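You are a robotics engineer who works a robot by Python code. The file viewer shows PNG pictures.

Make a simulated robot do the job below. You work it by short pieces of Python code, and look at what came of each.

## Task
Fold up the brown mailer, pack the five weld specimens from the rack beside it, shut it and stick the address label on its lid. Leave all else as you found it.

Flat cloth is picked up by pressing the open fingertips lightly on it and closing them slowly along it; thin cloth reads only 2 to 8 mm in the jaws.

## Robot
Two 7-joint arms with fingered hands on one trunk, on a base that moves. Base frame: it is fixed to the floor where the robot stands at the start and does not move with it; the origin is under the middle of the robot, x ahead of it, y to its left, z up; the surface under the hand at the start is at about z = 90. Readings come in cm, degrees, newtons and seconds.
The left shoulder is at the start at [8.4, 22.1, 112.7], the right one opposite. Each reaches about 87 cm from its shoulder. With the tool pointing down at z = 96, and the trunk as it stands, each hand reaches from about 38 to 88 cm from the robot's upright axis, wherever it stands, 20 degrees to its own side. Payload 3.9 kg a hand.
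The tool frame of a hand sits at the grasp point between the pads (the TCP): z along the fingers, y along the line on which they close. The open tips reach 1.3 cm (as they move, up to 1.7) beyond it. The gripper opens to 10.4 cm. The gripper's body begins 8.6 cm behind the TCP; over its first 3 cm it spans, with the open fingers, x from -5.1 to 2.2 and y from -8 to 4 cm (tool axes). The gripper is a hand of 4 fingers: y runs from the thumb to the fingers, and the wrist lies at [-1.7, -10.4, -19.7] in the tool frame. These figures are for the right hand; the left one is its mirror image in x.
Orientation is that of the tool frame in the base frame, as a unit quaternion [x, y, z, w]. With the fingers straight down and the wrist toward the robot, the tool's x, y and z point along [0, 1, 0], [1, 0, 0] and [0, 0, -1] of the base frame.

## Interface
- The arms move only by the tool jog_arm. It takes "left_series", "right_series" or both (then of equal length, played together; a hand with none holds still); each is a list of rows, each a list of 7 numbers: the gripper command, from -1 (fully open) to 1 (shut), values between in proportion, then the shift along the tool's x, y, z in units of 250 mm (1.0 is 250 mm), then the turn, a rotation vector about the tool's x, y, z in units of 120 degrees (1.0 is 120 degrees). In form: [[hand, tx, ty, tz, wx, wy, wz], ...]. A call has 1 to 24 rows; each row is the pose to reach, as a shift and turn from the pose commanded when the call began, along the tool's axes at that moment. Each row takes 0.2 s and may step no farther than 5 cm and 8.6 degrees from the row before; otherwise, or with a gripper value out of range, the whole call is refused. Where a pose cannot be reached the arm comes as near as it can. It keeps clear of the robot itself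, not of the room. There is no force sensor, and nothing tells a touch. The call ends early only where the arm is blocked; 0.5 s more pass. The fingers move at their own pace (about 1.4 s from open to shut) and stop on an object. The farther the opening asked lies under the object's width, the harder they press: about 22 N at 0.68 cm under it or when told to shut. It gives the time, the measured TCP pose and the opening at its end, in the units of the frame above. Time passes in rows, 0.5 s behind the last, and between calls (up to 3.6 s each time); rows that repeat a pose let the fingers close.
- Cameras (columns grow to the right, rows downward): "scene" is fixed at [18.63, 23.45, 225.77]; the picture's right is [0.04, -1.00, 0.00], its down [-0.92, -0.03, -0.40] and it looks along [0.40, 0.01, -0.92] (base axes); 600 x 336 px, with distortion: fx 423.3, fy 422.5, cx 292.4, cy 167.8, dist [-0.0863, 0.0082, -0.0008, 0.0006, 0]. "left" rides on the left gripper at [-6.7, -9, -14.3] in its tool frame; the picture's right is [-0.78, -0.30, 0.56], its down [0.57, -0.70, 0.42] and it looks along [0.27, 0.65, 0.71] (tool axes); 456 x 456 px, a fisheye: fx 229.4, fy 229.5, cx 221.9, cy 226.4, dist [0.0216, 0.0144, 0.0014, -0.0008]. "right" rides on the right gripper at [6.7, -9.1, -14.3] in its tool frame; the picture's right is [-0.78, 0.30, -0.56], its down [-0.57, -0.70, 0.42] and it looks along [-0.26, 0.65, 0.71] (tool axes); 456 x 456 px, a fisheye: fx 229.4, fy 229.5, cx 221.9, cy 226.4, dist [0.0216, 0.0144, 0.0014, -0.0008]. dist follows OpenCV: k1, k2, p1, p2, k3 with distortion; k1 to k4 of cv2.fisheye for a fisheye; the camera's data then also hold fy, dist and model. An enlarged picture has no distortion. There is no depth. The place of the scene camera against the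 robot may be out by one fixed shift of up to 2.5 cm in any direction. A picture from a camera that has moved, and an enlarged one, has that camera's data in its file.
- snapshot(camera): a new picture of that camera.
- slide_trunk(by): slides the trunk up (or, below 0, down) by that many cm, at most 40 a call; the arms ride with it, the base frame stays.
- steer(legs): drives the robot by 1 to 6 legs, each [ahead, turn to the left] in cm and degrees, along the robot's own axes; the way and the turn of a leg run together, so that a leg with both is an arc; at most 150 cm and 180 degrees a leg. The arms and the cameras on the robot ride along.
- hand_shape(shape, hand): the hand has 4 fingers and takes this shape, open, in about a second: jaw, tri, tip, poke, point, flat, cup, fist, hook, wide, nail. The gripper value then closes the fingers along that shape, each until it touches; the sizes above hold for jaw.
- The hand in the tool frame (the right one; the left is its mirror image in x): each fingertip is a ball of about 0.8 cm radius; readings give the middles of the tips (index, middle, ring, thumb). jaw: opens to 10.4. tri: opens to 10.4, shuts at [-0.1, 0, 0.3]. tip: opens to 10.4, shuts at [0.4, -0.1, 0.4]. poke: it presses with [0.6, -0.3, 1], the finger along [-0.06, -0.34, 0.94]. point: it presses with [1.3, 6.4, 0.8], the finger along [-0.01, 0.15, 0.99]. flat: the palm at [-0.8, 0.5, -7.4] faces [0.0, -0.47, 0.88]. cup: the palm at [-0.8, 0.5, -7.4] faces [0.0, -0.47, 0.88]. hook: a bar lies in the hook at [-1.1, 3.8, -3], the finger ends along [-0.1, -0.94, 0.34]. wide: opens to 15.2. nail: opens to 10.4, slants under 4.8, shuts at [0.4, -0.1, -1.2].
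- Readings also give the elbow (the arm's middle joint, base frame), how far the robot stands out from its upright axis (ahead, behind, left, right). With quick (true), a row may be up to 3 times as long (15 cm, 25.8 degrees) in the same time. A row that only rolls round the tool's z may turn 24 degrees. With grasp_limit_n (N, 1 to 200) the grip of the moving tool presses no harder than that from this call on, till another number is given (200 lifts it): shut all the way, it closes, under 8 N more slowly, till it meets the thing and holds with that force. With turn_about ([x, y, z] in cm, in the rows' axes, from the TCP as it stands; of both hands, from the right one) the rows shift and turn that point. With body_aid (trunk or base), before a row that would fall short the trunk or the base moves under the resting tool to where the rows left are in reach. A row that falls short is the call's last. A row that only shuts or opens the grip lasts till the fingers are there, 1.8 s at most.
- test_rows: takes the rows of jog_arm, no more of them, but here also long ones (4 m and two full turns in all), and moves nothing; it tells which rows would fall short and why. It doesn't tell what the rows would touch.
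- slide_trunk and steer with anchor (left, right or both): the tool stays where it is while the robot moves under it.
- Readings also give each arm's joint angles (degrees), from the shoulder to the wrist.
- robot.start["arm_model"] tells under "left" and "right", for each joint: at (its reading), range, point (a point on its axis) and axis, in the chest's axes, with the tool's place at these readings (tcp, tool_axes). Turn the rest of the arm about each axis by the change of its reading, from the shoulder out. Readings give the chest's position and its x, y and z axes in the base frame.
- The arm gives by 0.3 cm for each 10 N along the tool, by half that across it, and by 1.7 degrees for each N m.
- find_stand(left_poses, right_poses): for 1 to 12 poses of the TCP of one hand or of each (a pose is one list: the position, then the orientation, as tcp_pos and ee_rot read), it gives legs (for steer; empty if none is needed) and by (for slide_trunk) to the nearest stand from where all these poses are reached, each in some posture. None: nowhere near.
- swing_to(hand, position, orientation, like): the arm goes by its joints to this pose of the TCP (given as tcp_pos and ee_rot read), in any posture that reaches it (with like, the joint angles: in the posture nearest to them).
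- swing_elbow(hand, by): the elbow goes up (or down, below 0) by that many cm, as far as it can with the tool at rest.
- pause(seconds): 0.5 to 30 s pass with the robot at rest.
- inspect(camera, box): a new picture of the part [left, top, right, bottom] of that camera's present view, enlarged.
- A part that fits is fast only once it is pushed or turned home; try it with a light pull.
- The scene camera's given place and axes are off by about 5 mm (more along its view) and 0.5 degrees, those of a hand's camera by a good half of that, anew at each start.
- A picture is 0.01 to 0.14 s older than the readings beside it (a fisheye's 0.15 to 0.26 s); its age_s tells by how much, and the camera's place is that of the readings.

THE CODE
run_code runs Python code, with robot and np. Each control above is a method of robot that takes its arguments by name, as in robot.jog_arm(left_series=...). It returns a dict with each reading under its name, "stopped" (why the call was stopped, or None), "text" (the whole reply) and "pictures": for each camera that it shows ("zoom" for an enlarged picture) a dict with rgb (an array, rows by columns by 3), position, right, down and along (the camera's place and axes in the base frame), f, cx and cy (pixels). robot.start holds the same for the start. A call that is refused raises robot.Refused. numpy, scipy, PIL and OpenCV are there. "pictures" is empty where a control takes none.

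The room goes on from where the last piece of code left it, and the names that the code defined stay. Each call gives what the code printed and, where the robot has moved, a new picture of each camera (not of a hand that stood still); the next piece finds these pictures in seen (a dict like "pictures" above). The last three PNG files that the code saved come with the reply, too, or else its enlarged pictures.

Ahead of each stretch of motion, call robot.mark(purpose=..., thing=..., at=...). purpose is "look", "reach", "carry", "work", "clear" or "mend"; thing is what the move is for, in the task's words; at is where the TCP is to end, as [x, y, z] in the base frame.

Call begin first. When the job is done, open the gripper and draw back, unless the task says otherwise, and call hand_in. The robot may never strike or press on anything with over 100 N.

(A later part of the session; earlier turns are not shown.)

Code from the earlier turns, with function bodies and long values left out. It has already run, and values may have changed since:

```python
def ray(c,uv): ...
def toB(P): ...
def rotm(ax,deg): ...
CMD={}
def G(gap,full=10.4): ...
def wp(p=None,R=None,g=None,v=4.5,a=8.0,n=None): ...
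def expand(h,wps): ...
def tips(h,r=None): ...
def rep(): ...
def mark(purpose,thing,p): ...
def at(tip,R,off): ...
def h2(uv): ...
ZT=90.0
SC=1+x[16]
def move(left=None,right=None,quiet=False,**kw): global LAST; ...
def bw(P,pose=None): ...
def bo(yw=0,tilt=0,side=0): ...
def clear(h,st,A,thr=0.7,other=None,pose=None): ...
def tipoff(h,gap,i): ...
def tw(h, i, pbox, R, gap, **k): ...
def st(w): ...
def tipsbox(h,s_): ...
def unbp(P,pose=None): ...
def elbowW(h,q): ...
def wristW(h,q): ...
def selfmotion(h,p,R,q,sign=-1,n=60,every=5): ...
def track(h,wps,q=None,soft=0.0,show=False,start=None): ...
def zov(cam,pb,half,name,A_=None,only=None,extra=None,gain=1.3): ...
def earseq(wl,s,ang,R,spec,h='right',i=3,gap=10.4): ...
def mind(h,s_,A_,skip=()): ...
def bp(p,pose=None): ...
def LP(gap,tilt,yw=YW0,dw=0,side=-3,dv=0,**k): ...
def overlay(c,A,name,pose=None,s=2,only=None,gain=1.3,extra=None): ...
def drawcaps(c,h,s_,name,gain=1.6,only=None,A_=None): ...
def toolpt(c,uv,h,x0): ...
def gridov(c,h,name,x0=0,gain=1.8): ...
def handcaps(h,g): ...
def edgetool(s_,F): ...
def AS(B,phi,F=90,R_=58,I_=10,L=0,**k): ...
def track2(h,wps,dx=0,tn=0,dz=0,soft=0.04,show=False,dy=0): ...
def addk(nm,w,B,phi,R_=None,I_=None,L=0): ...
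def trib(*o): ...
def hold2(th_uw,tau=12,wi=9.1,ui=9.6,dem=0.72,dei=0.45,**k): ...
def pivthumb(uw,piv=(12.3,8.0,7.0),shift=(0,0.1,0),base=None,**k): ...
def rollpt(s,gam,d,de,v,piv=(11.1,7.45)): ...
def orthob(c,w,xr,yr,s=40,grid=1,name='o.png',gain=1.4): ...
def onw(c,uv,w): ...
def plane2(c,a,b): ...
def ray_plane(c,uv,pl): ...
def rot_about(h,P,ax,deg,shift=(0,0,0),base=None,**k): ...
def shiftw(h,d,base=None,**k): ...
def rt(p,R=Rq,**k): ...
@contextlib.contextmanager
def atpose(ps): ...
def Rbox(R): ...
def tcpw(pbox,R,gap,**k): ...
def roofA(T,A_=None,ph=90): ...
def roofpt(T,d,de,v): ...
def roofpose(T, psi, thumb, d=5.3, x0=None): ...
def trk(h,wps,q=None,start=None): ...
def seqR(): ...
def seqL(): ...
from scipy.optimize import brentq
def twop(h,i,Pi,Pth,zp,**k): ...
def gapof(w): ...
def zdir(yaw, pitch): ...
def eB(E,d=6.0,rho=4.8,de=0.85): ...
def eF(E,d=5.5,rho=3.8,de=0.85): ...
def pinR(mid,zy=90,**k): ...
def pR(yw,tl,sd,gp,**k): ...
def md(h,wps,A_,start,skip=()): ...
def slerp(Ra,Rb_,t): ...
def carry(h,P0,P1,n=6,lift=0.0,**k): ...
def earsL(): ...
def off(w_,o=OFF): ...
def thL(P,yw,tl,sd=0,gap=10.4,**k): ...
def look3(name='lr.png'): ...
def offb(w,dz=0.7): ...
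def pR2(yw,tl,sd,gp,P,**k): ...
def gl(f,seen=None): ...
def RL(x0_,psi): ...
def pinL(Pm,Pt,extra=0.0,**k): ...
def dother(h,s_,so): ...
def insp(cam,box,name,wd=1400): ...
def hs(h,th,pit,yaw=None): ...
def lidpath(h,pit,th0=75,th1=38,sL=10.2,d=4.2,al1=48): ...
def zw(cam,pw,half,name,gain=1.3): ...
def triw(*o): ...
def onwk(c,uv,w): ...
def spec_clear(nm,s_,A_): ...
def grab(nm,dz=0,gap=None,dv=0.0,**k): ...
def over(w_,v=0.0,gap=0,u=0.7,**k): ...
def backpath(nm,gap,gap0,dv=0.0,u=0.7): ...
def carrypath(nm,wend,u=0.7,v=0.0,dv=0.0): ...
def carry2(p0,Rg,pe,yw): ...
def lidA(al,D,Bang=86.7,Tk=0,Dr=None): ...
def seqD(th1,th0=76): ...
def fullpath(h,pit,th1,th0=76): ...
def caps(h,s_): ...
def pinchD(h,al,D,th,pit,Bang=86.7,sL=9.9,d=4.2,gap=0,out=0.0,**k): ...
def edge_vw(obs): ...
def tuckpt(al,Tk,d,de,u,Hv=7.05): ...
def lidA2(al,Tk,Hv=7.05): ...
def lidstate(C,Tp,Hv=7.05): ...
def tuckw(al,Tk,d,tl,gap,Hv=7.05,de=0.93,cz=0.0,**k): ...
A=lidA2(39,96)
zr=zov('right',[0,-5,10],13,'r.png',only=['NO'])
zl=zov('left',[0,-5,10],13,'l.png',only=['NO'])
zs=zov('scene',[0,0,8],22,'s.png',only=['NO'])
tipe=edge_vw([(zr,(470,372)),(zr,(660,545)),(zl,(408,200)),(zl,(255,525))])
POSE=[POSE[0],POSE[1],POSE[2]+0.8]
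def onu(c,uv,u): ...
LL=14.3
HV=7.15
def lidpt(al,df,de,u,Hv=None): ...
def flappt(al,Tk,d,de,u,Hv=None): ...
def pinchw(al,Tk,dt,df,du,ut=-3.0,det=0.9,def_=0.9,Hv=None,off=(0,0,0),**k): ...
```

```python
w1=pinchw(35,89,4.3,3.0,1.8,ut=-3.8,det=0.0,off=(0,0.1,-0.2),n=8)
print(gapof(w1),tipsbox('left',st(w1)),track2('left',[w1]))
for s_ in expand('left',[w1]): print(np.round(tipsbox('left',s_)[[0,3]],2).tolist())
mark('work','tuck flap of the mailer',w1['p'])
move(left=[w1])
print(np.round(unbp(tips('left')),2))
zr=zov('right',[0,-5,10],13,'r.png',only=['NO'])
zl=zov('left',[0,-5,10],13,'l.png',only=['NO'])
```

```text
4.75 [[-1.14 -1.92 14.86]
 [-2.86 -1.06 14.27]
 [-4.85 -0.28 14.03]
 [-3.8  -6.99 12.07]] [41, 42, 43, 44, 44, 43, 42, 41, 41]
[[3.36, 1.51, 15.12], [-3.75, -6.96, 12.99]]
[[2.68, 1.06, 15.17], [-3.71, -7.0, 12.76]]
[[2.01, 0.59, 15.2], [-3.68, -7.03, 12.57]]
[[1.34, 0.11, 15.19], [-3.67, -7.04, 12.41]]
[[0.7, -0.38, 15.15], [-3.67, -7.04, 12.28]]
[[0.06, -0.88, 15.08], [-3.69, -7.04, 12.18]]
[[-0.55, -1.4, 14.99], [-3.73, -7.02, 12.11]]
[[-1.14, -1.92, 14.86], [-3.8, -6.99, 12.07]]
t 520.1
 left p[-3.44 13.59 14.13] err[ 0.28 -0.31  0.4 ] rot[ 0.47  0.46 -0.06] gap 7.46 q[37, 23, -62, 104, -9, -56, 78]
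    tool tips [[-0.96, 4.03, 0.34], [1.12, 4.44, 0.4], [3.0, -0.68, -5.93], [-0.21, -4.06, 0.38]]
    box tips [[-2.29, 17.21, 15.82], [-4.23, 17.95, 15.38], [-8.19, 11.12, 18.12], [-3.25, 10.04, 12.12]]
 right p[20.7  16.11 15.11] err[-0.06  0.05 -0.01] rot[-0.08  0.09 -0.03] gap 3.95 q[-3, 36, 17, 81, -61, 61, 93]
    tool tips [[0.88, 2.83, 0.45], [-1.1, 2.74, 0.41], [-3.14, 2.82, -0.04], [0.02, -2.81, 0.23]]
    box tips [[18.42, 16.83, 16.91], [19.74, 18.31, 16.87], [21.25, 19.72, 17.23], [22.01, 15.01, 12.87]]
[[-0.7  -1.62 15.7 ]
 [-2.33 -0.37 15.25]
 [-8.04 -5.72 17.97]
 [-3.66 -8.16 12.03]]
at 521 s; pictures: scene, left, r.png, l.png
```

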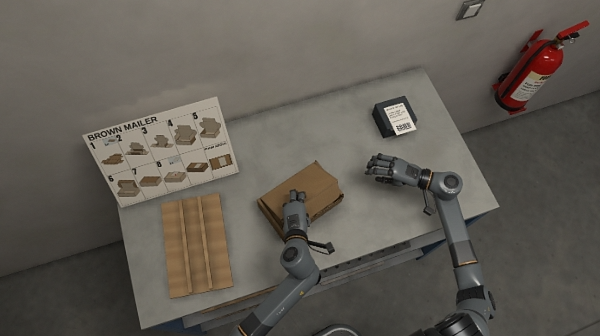

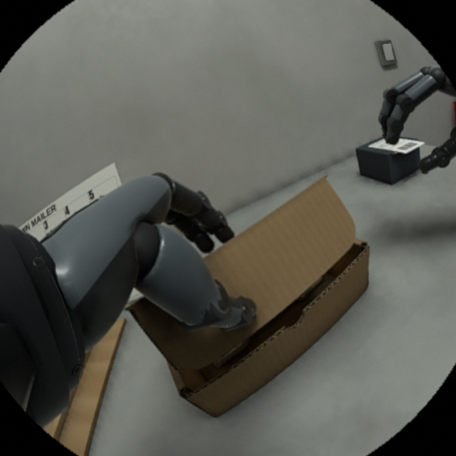

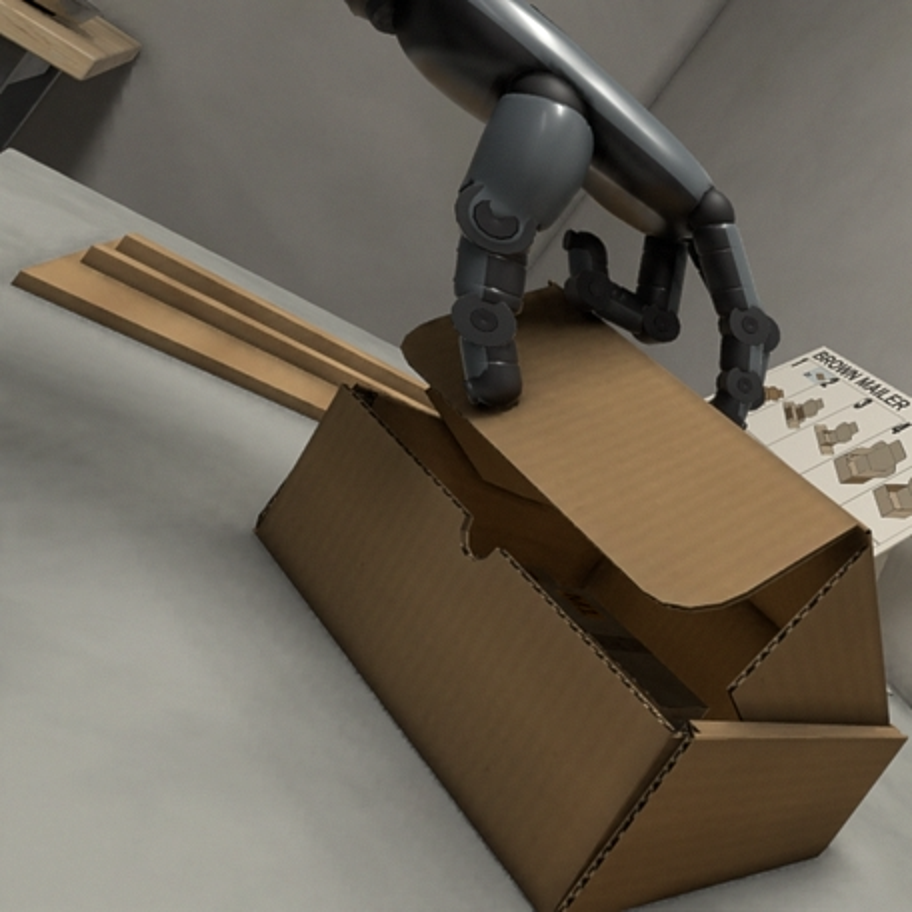

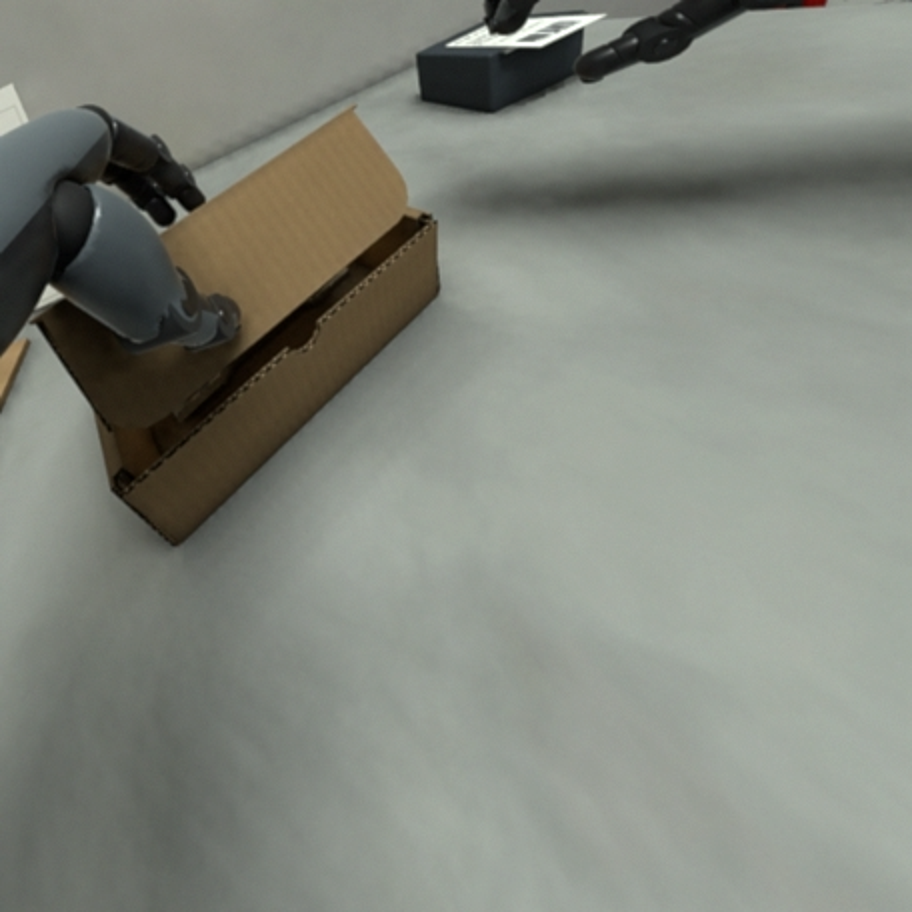

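```python
r=robot.snapshot(camera='left'); print(r['text'][:1500])
C1=trib((zr,(866,530)),(zl,(355,108))); C2=trib((zr,(555,285)),(zl,(36,319))); print(C1,C2)
tipe=edge_vw([(zr,(450,410)),(zr,(625,580)),(zl,(395,228)),(zl,(170,412))]);print('tip',tipe)
lidstate(((C1[0]+C2[0])/2)[1:],tipe[0])
print('front top R corner',trib((zr,(683,735)),(zl,(431,217))))
print('front top L corner',trib((zr,(344,385)),(zl,(118,492))))
```

```text
taken
(array([10.41, -4.34, 15.71]), [0.04, 0.04]) (array([-10.76,  -4.14,  15.72]), [0.02, 0.02])
tip (array([-7.99,  9.85]), array([-0.01,  0.01, -0.08,  0.09]))
alpha 35.7 len 13.9 T 93.1 flap 6.96
front top R corner (array([11.53, -7.4 ,  7.44]), [0.07, 0.07])
front top L corner (array([-11.98,  -7.53,   7.34]), [0.1, 0.1])
at 521 s; pictures: none, as the robot has not moved
```

```python
LAST=robot.pause(seconds=0.5); rep(); print(np.round(unbp(tips('left')),2))
for g in [3,4,4.75,5.5,6.5,7.46,8.5]: print(g,np.round([tipoff('left',g,i) for i in (0,1,3)],2).tolist())
```

```text
t 521.2
 left p[-3.51 13.59 14.13] err[ 0.21 -0.31  0.4 ] rot[ 0.31  0.25 -0.06] gap 4.51 q[37, 22, -62, 104, -9, -56, 78]
    tool tips [[-0.99, 3.0, 0.39], [1.06, 3.13, 0.47], [3.02, -0.54, -6.01], [-0.24, -3.01, 0.36]]
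    box tips [[-2.36, 16.3, 15.35], [-4.27, 16.78, 14.76], [-8.32, 11.23, 18.23], [-3.26, 10.97, 12.61]]
 right p[20.73 16.12 15.09] err[-0.04  0.06 -0.03] rot[-0.08  0.09 -0.03] gap 3.95 q[-3, 36, 17, 81, -61, 61, 93]
    tool tips [[0.88, 2.83, 0.45], [-1.1, 2.74, 0.41], [-3.14, 2.82, -0.04], [0.02, -2.81, 0.23]]
    box tips [[18.45, 16.84, 16.89], [19.77, 18.32, 16.85], [21.27, 19.73, 17.21], [22.04, 15.02, 12.85]]
[[-1.03 -2.47 15.22]
 [-2.71 -1.46 14.64]
 [-8.14 -5.58 18.08]
 [-3.4  -7.27 12.5 ]]
3 [[-0.84, 2.3, 0.4], [1.1, 2.3, 0.42], [-0.0, -2.3, 0.28]]
4 [[-0.89, 2.8, 0.4], [1.1, 2.8, 0.42], [-0.0, -2.8, 0.27]]
4.75 [[-0.93, 3.18, 0.4], [1.1, 3.18, 0.42], [-0.0, -3.18, 0.26]]
5.5 [[-0.96, 3.55, 0.4], [1.1, 3.55, 0.42], [-0.0, -3.55, 0.24]]
6.5 [[-1.01, 4.05, 0.4], [1.1, 4.05, 0.42], [-0.0, -4.05, 0.22]]
7.46 [[-1.06, 4.53, 0.4], [1.1, 4.53, 0.42], [-0.0, -4.53, 0.2]]
8.5 [[-1.11, 5.05, 0.4], [1.1, 5.05, 0.42], [-0.0, -5.05, 0.17]]
at 521 s; pictures: scene
```

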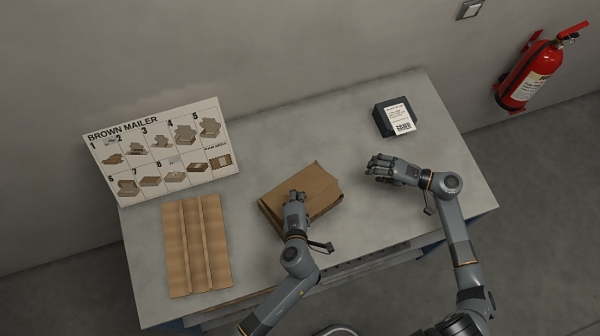

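```python
zr=zov('right',[0,-5,10],13,'r.png',only=['NO'])
zl=zov('left',[0,-5,10],13,'l.png',only=['NO'])
```

```text
at 521 s; pictures: r.png, l.png
```

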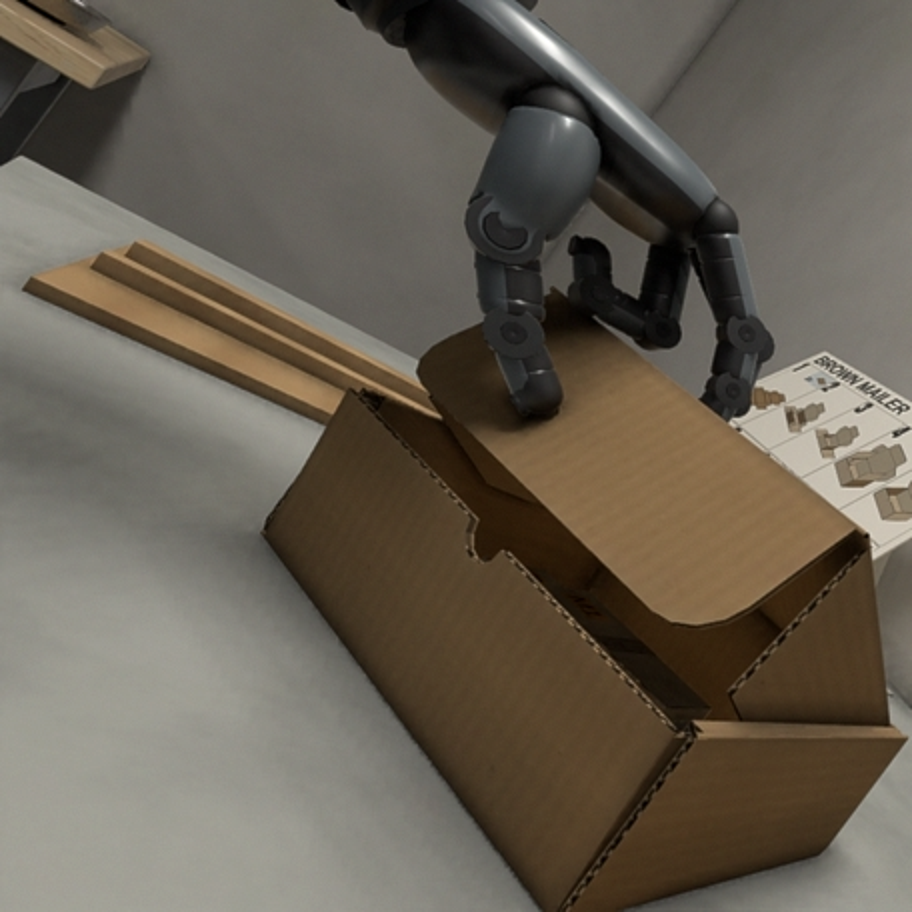

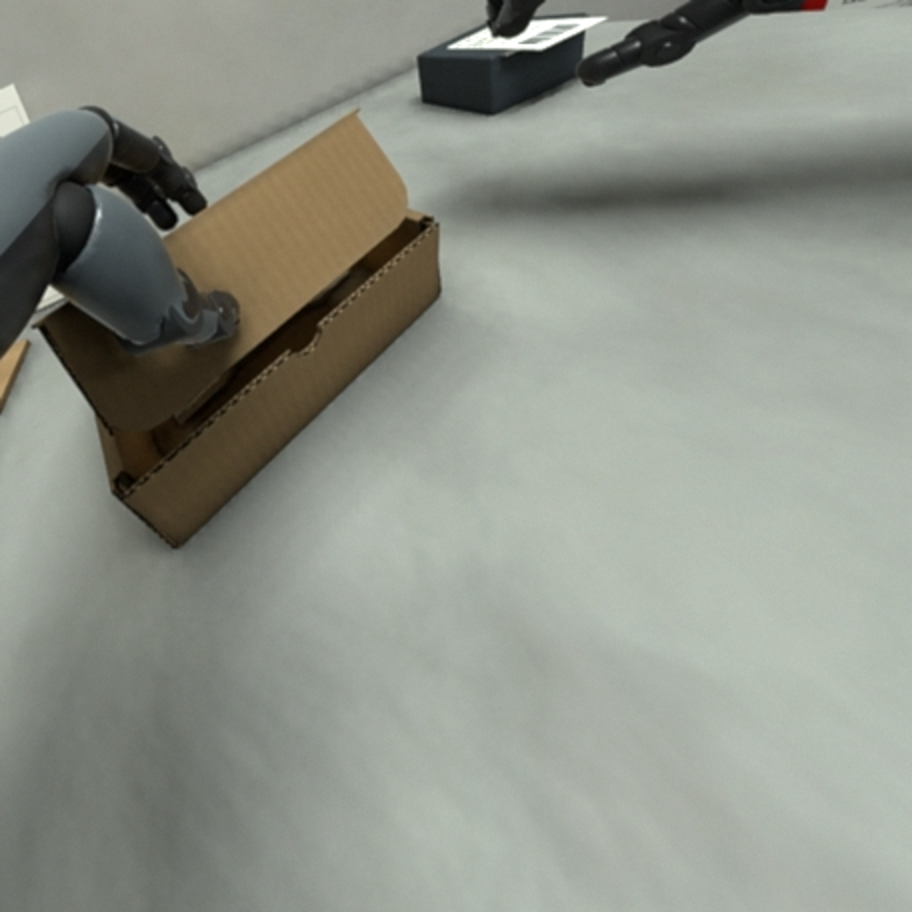

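```python
C1=trib((zr,(862,533)),(zl,(356,111))); C2=trib((zr,(556,292)),(zl,(38,325))); print(C1,C2)
tipe=edge_vw([(zr,(470,433)),(zr,(640,600)),(zl,(395,231)),(zl,(172,412))]);print('tip',tipe)
lidstate(((C1[0]+C2[0])/2)[1:],tipe[0],7.4)
print('front top R corner',trib((zr,(683,735)),(zl,(433,221))))
print('front top L corner',trib((zr,(349,389)),(zl,(119,494))))
print('front top line',edge_vw([(zr,(410,450)),(zr,(600,650)),(zl,(370,278)),(zl,(200,430))]))
print('bottoms',onw(zr,(262,533),0),onw(zr,(817,857),0),onw(zl,(177,547),0),onw(zl,(441,292),0))
print(tipsbox('left',CMD['left']))
```

```text
(array([10.39, -4.28, 15.66]), [0.09, 0.09]) (array([-10.79,  -3.95,  15.56]), [0.02, 0.02])
tip (array([-7.49,  9.52]), array([ 0.01, -0.01, -0.12,  0.12]))
alpha 34.8 len 14.03 T 95.8 flap 6.96
front top R corner (array([11.55, -7.38,  7.43]), [0.09, 0.09])
front top L corner (array([-11.96,  -7.34,   7.31]), [0.14, 0.14])
front top line (array([-7.34,  7.27]), array([ 0.  , -0.01,  0.06, -0.06]))
bottoms [-11.72  -7.08   0.  ] [11.99  7.21  0.  ] [-12.08  -6.87   0.  ] [12.18 -6.88  0.  ]
[[-1.14 -1.92 14.86]
 [-2.86 -1.06 14.27]
 [-4.85 -0.28 14.03]
 [-3.8  -6.99 12.07]]
at 521 s; pictures: none, as the robot has not moved
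```

```python
HV=7.4; LL=14.05
def rollw(al0,T0,al1,T1,dt=4.4,df=2.3,base=None,dg=None,**k):
    t0,f0=flappt(al0,T0,dt,.85,0),lidpt(al0,df,.8,0); t1,f1=flappt(al1,T1,dt,.85,0),lidpt(al1,df,.8,0)
    an=lambda d:np.degrees(np.arctan2(d[2],d[1]))
    da=an(f1-t1)-an(f0-t0); dL=np.linalg.norm(f1-t1)-np.linalg.norm(f0-t0)
    w=rot_about('left',(t0+f0)/2,[1,0,0],da,shift=(t1+f1-t0-f0)/2,base=base,**k)
    g0=10.4*(1-w['g'])/2
    w['g']=G(g0+(dL if dg is None else dg)); print('rot',round(da,1),'dL',round(dL,2))
    return w
w1=rollw(34.8,96,30,107,dg=-0.4,n=5)
print(gapof(w1),tipsbox('left',st(w1)),track2('left',[w1]),clear('left',st(w1),lidA2(30,107,7.4),0.8))
mark('work','tuck flap of the mailer',w1['p'])
move(left=[w1,wp(n=2)])
print(np.round(unbp(tips('left')),2))
zl=zov('left',[0,-5,10],13,'l.png',only=['NO'])
zr=zov('right',[0,-5,10],13,'r.png',only=['NO'])
```

```text
rot 12.7 dL -0.35
4.35 [[-1.21 -2.5  14.04]
 [-2.92 -1.54 13.66]
 [-4.89 -0.73 13.6 ]
 [-3.74 -6.54 10.44]] [41, 41, 42, 43, 44, 45] thT/T:-0.3 idxT/L:-0.2 midT/L:-0.1 ringT/T:-0.0 ringT/L:-0.0 ringM/L:0.0 ringM/T:0.0
t 522.9
 left p[-3.6  13.48 12.68] err[ 0.09 -0.32  0.16] rot[0.24 0.38 0.25] gap 4.45 q[31, 22, -64, 99, -31, -49, 85]
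    tool tips [[-0.99, 3.0, 0.39], [1.09, 2.97, 0.43], [2.95, -0.69, -5.28], [-0.04, -3.13, 0.31]]
    box tips [[-2.36, 15.89, 14.36], [-4.35, 16.32, 13.94], [-7.88, 10.54, 15.86], [-3.67, 11.16, 10.56]]
 right p[20.62 16.12 15.2 ] err[-0.15  0.06  0.08] rot[-0.08  0.09 -0.03] gap 3.95 q[-3, 36, 17, 81, -61, 61, 93]
    tool tips [[0.88, 2.83, 0.45], [-1.1, 2.74, 0.41], [-3.14, 2.82, -0.04], [0.02, -2.81, 0.23]]
    box tips [[18.34, 16.84, 17.0], [19.66, 18.32, 16.96], [21.16, 19.73, 17.32], [21.93, 15.02, 12.96]]
[[-1.14 -2.86 14.24]
 [-2.92 -1.88 13.83]
 [-7.91 -6.36 15.73]
 [-3.73 -6.98 10.48]]
at 523 s; pictures: scene, left, l.png, r.png
```

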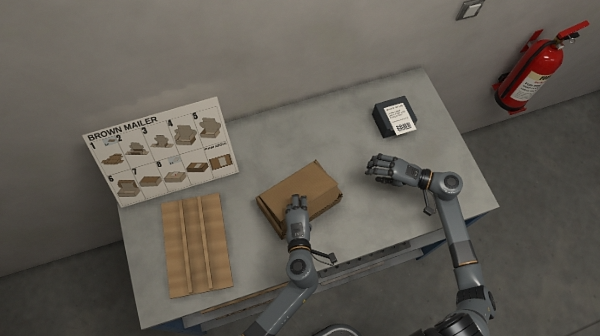

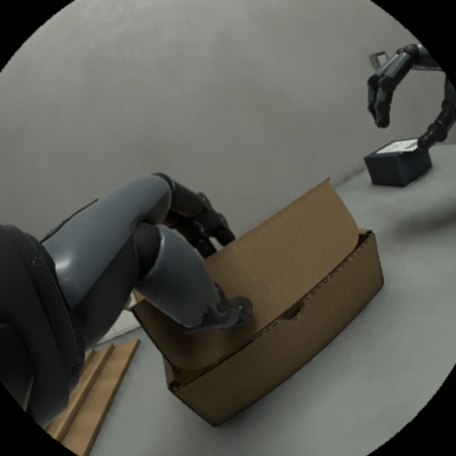

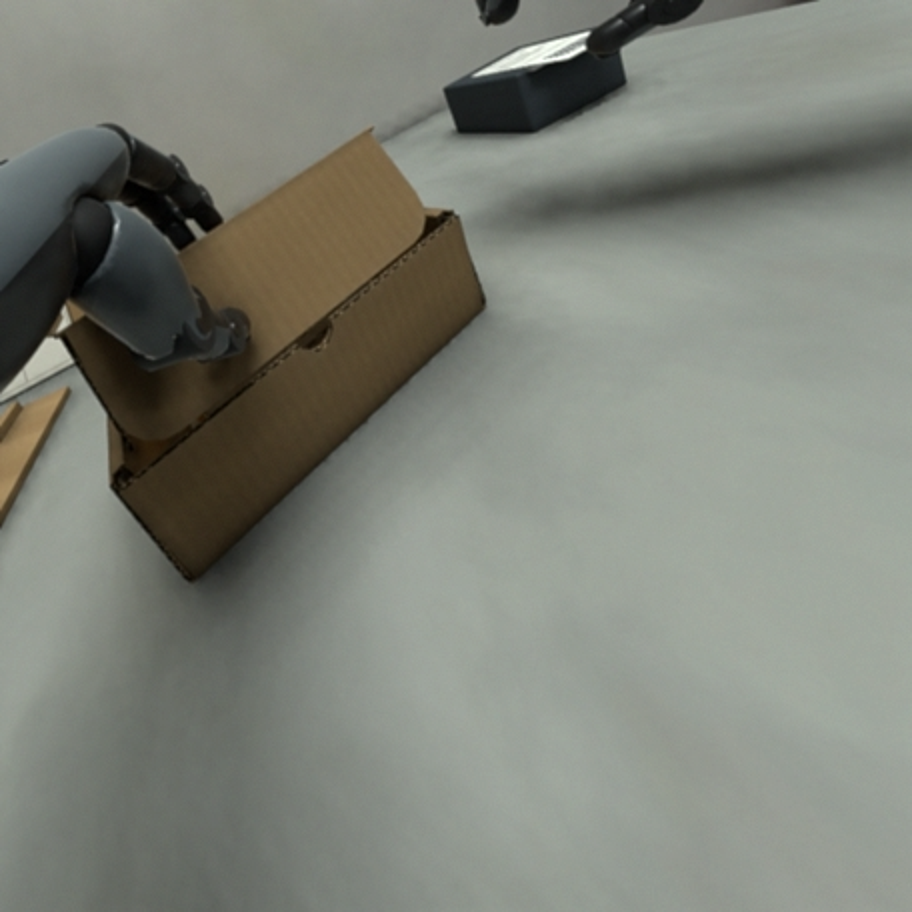

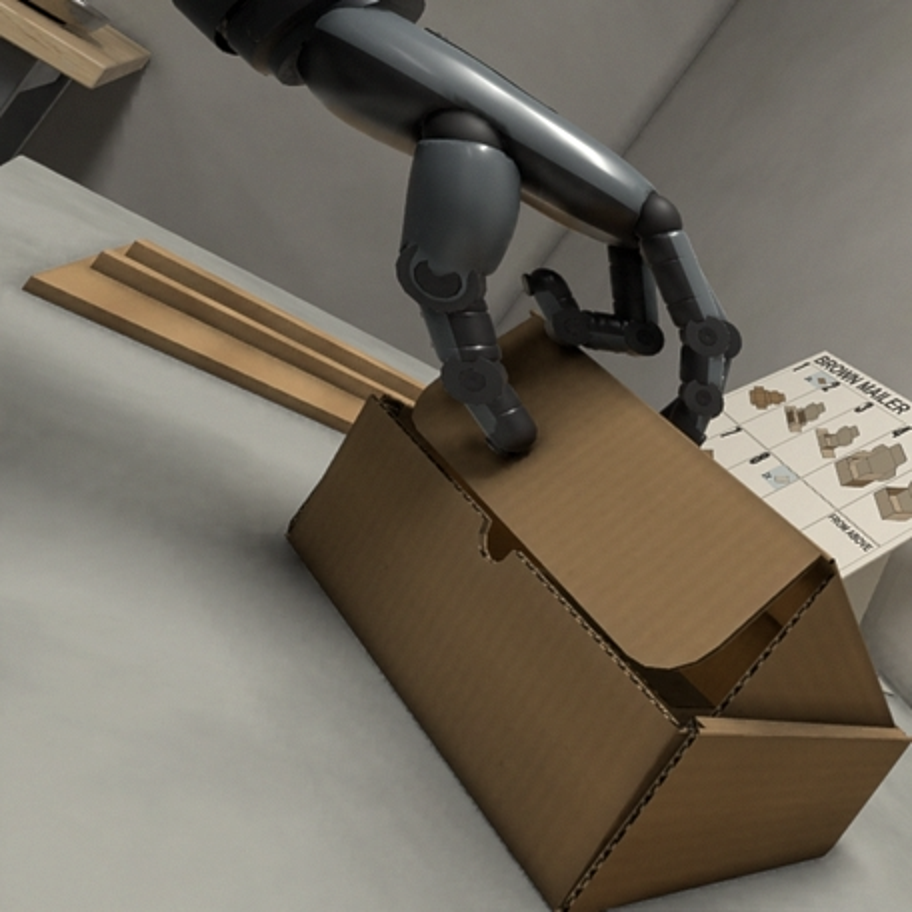

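```python
print('bottoms',onw(zr,(288,536),0),onw(zr,(826,854),0),onw(zl,(192,580),0),onw(zl,(485,304),0))
FR=trib((zr,(686,735)),(zl,(455,214))); FL=trib((zr,(373,395)),(zl,(116,488))); print('front top',FR,FL)
C1=trib((zr,(826,557)),(zl,(370,131))); C2=trib((zr,(536,316)),(zl,(65,337))); print(C1,C2)
dy=np.degrees(np.arctan2(FR[0][1]-FL[0][1],FR[0][0]-FL[0][0])); print('dyaw',dy)
zr2=zov('right',[0,-7,8],7,'r.png',only=['NO'],gain=1.8)
zl2=zov('left',[0,-7,8],8,'l.png',only=['NO'],gain=1.8)
zs=zov('scene',[0,0,8],16,'s.png',only=['NO'])
```

```text
bottoms [-12.    -6.15   0.  ] [11.92  8.08  0.  ] [-12.19  -6.1    0.  ] [11.77 -6.69  0.  ]
front top (array([11.46, -7.22,  7.4 ]), [0.08, 0.08]) (array([-12.11,  -6.58,   7.44]), [0.09, 0.09])
(array([10.12, -4.93, 14.21]), [0.03, 0.03]) (array([-10.75,  -4.16,  14.06]), [0.06, 0.06])
dyaw -1.5553793319149167
at 523 s; pictures: r.png, l.png, s.png
```

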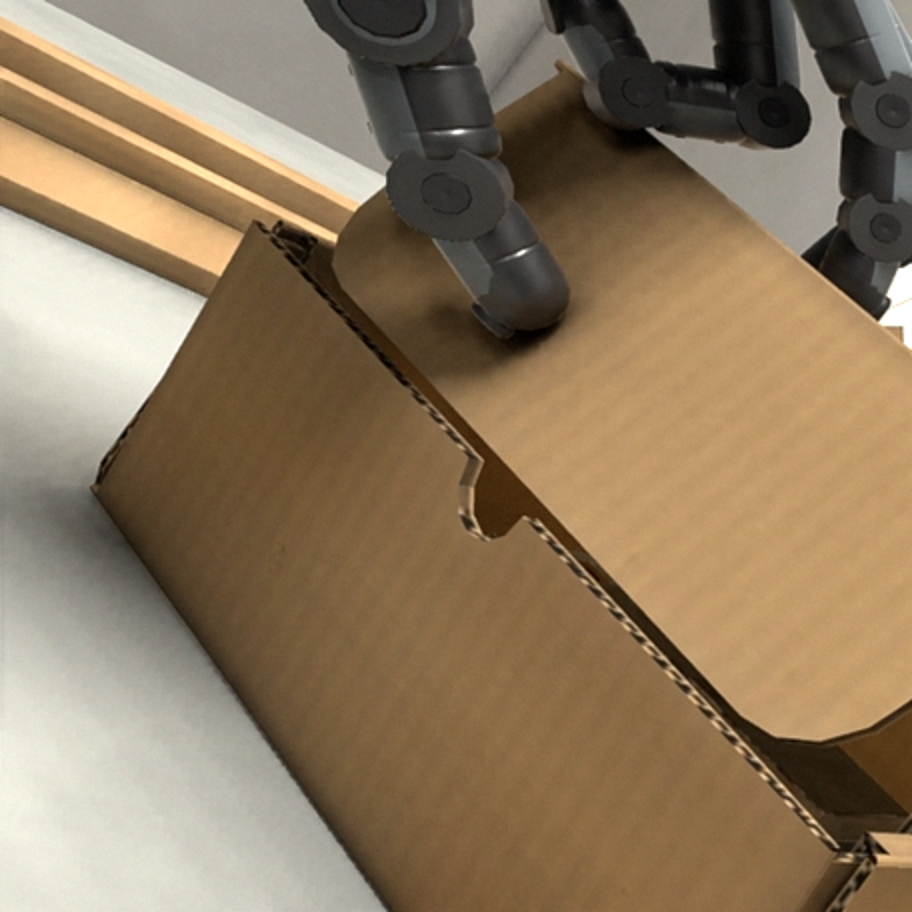

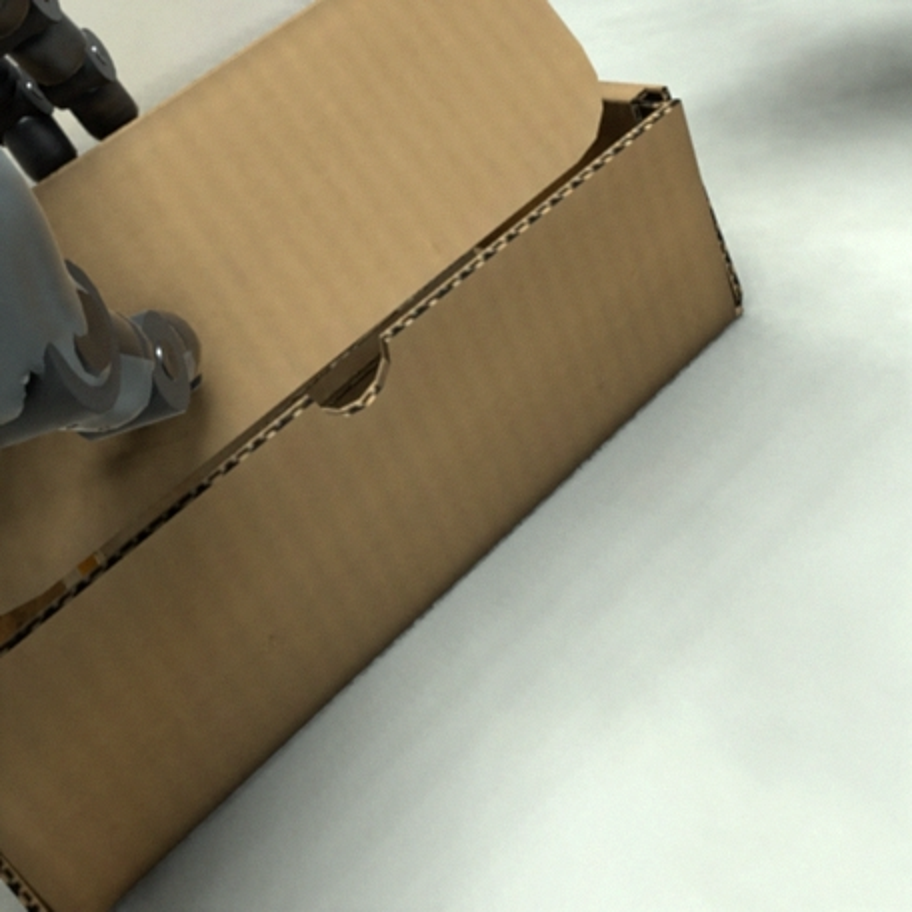

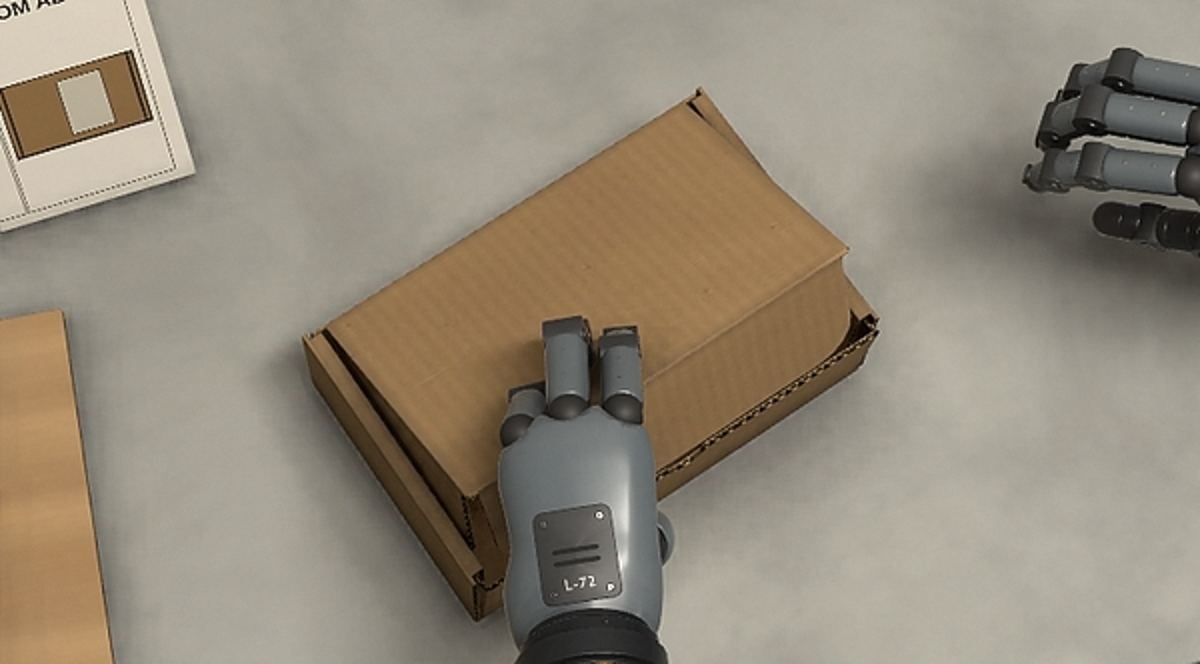

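```python
c_=bp([-0.05,0.5,0]); POSE=[c_[0],c_[1],POSE[2]-1.75]; print(POSE)
zs2=zov('scene',[4,-7,8],6,'s.png',only=['NO'],gain=1.5)
tipe=edge_vw([(zr2,(420,375)),(zr2,(700,683)),(zl2,(540,192)),(zl2,(130,530))]);print('tip',tipe)
wl=edge_vw([(zr2,(410,385)),(zr2,(700,702)),(zl2,(560,195)),(zl2,(130,545))]);print('wall',wl)
C1=trib((zr,(826,557)),(zl,(370,131))); C2=trib((zr,(536,316)),(zl,(65,337))); print(C1,C2)
lidstate(((C1[0]+C2[0])/2)[1:],tipe[0],7.4)
print(np.round(unbp(tips('left')),2))
```

```text
[np.float64(-2.2768959038542804), np.float64(19.446367114644776), np.float64(14.965725793033535)]
tip (array([-7.21,  7.51]), array([ 0.04, -0.04,  0.07, -0.07]))
wall (array([-7.52,  7.41]), array([ 0.01, -0.01,  0.01, -0.01]))
(array([10.33, -5.12, 14.21]), [0.03, 0.03]) (array([-10.55,  -4.99,  14.06]), [0.06, 0.06])
alpha 27.7 len 14.07 T 99.7 flap 6.97
[[-0.99 -3.39 14.24]
 [-2.79 -2.47 13.83]
 [-7.65 -7.1  15.73]
 [-3.45 -7.59 10.48]]
at 523 s; pictures: s.png
```

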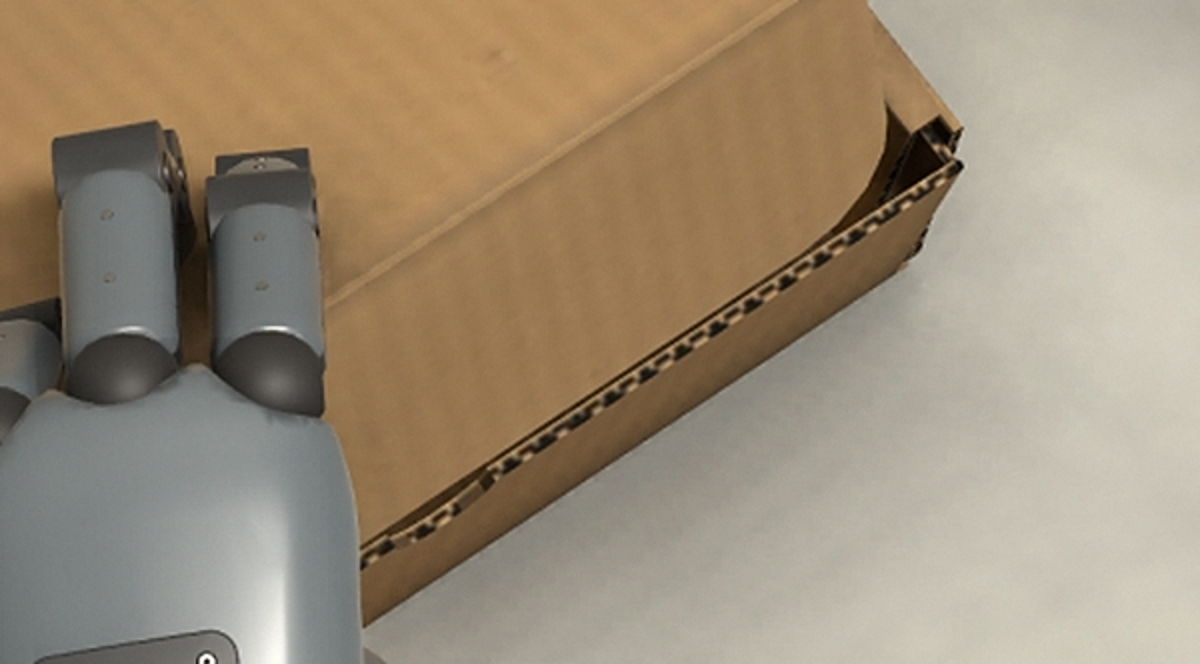

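```python
wa=rollw(27.7,99.7,26.0,102,dt=4.25,dg=0,n=2)
wb=rollw(27.7,99.7,22.0,101,dt=4.25,dg=0,n=3)
print(tipsbox('left',st(wb)),track2('left',[wa,wb]))
mark('work','tuck flap of the mailer',wb['p'])
move(left=[wa,wb])
print(np.round(unbp(tips('left')),2))
zl=zov('left',[0,-5,9],13,'l.png',only=['NO'])
zr=zov('right',[0,-5,9],13,'r.png',only=['NO'])
```

```text
rot 3.3 dL -0.07
rot 6.6 dL -0.04
[[-1.07 -3.61 12.99]
 [-2.8  -2.67 12.72]
 [-4.8  -1.92 12.74]
 [-3.47 -7.29  8.94]] [45, 44, 44, 44, 44, 44]
t 524.4
 left p[-3.53 13.23 11.57] err[ 0.06 -0.2   0.33] rot[0.26 0.69 0.04] gap 4.45 q[29, 22, -65, 96, -45, -45, 92]
    tool tips [[-0.99, 3.0, 0.39], [1.09, 2.97, 0.43], [2.99, -0.74, -5.37], [0.01, -3.05, 0.22]]
    box tips [[-2.22, 15.43, 13.46], [-4.23, 15.91, 13.16], [-7.78, 9.88, 14.57], [-3.76, 11.17, 9.32]]
 right p[20.62 16.13 15.2 ] err[-0.14  0.07  0.08] rot[-0.08  0.09 -0.03] gap 3.95 q[-3, 36, 17, 81, -61, 61, 93]
    tool tips [[0.88, 2.83, 0.45], [-1.1, 2.74, 0.41], [-3.14, 2.82, -0.04], [0.02, -2.81, 0.23]]
    box tips [[18.34, 16.85, 17.0], [19.66, 18.33, 16.96], [21.17, 19.74, 17.32], [21.93, 15.03, 12.96]]
[[-0.98 -3.86 13.35]
 [-2.77 -2.89 13.06]
 [-7.73 -7.76 14.46]
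 [-3.54 -7.55  9.25]]
at 524 s; pictures: scene, left, l.png, r.png
```

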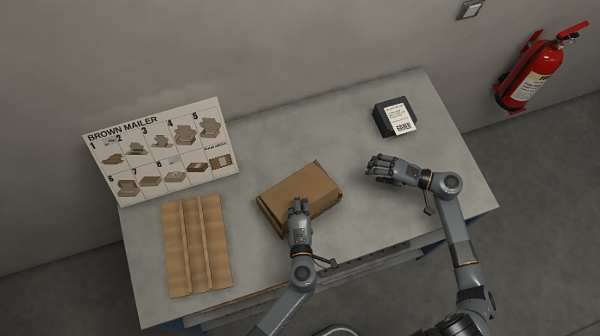

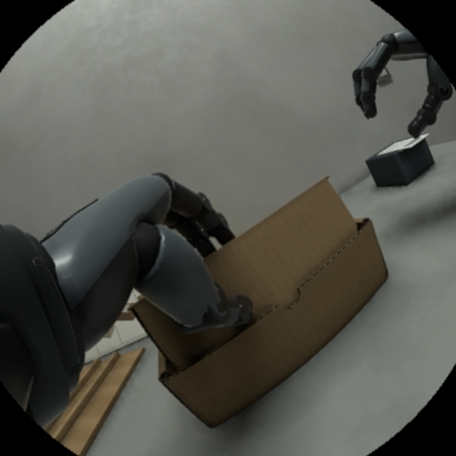

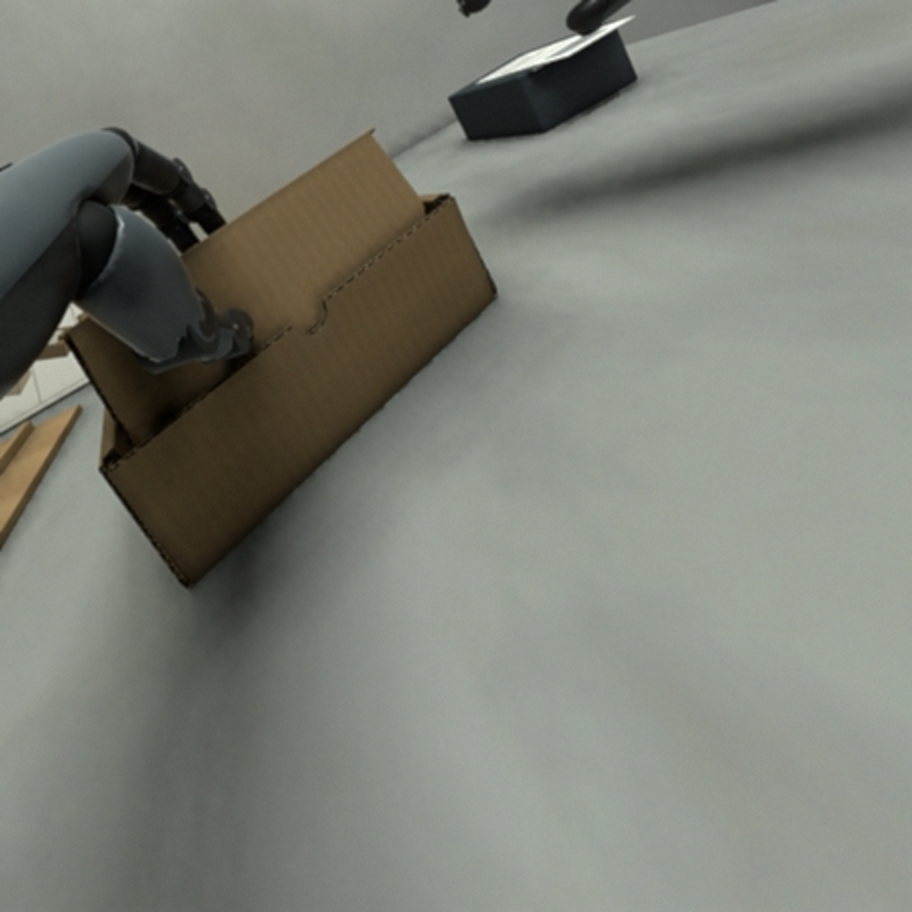

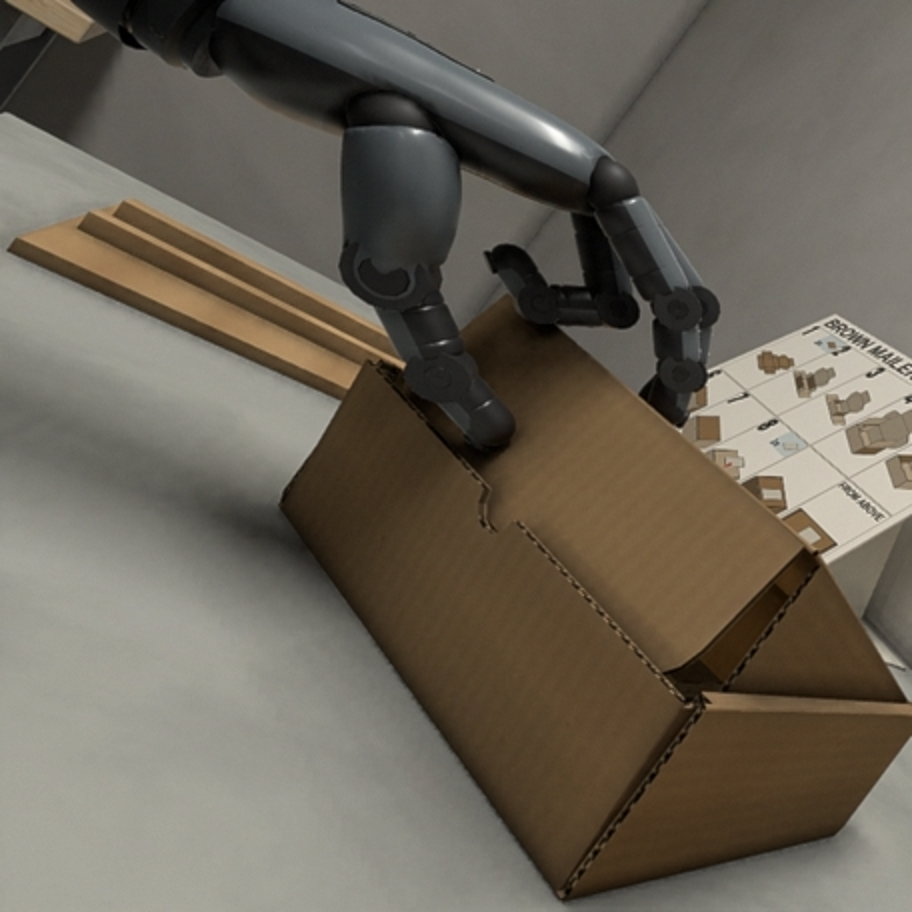

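```python
gp=gapof(dict(g=CMD['left'][2]))
def fingw(al,df,R,de=0.76,u=-1.93,gap=None,**k):
    gap=gp if gap is None else gap
    off=(tipoff('left',gap,0)+tipoff('left',gap,1))/2
    return wp(at(bp(lidpt(al,df,de,u)),R,off),R,CMD['left'][2] if gap==gp else G(gap),**k)
Rc=CMD['left'][1]; Rf=bo(-20,8)
print(np.round(rotm([0,0,1],-POSE[2])@Rc,2))
ws=[fingw(22,2.45,slerp(Rc,Rf,0.36),n=2),fingw(15,2.85,Rf,n=4),fingw(3,3.05,Rf,n=4)]
print(track2('left',ws))
for w,al in zip(ws,[22,15,3]): print(np.round(tipsbox('left',st(w))[[0,1,3]],2).tolist(),clear('left',st(w),lidA2(al,95,7.4),0.8))
```

```text
[[-0.87  0.26  0.41]
 [ 0.47  0.68  0.56]
 [-0.13  0.68 -0.72]]
[44, 44, 43, 41, 39, 37, 35, 35, 35, 35, 36]
[[-1.03, -3.49, 12.7], [-2.83, -2.65, 12.5], [-3.76, -7.91, 9.75]] idxT/L:-0.2 midT/L:-0.1 thT/T:0.2
[[-0.99, -3.56, 11.19], [-2.87, -2.88, 11.17], [-3.85, -8.77, 10.5]] idxT/L:-0.2 midT/L:-0.0
[[-0.99, -3.89, 8.89], [-2.87, -3.2, 8.88], [-3.85, -9.09, 8.21]] idxT/L:-0.1 midT/L:-0.1 thT/F:0.3
at 524 s; pictures: none, as the robot has not moved
```

```python
Rf=bo(-20,2)
ws=[fingw(22,2.45,slerp(Rc,Rf,0.33),n=2),fingw(15,2.85,Rf,n=4),fingw(3,3.0,Rf,n=4)]
print(track2('left',ws))
mark('work','lid of the mailer',ws[-1]['p'])
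move(left=ws)
print(np.round(unbp(tips('left')),2))
zl=zov('left',[0,-3,7],14,'l.png',only=['NO'])
zr=zov('right',[0,-3,7],14,'r.png',only=['NO'])
zs=zov('scene',[0,0,8],14,'s.png',only=['NO'])
```

```text
[44, 44, 43, 41, 39, 37, 32, 33, 33, 34, 34]
t 526.9
 left p[-3.35 12.39  9.52] err[ 0.03 -0.07  0.25] rot[ 0.33  0.14 -0.15] gap 4.28 q[48, 13, -62, 94, 14, -80, 63]
    tool tips [[-0.91, 2.78, 0.45], [1.09, 2.97, 0.43], [2.99, -0.74, -5.37], [-0.07, -3.01, 0.33]]
    box tips [[-2.2, 15.1, 9.18], [-4.17, 15.46, 9.21], [-6.4, 11.71, 14.86], [-3.56, 9.4, 9.07]]
 right p[20.84 16.17 15.05] err[ 0.08  0.11 -0.07] rot[-0.17  0.03 -0.14] gap 3.95 q[-3, 36, 17, 81, -61, 61, 93]
    tool tips [[0.88, 2.83, 0.45], [-1.1, 2.74, 0.41], [-3.14, 2.82, -0.04], [0.02, -2.81, 0.23]]
    box tips [[18.56, 16.9, 16.85], [19.88, 18.38, 16.81], [21.39, 19.78, 17.16], [22.15, 15.07, 12.81]]
[[-1.04 -4.19  9.11]
 [-2.83 -3.33  9.14]
 [-5.93 -6.36 14.74]
 [-3.8  -9.29  8.99]]
at 527 s; pictures: scene, left, l.png, r.png, s.png
```

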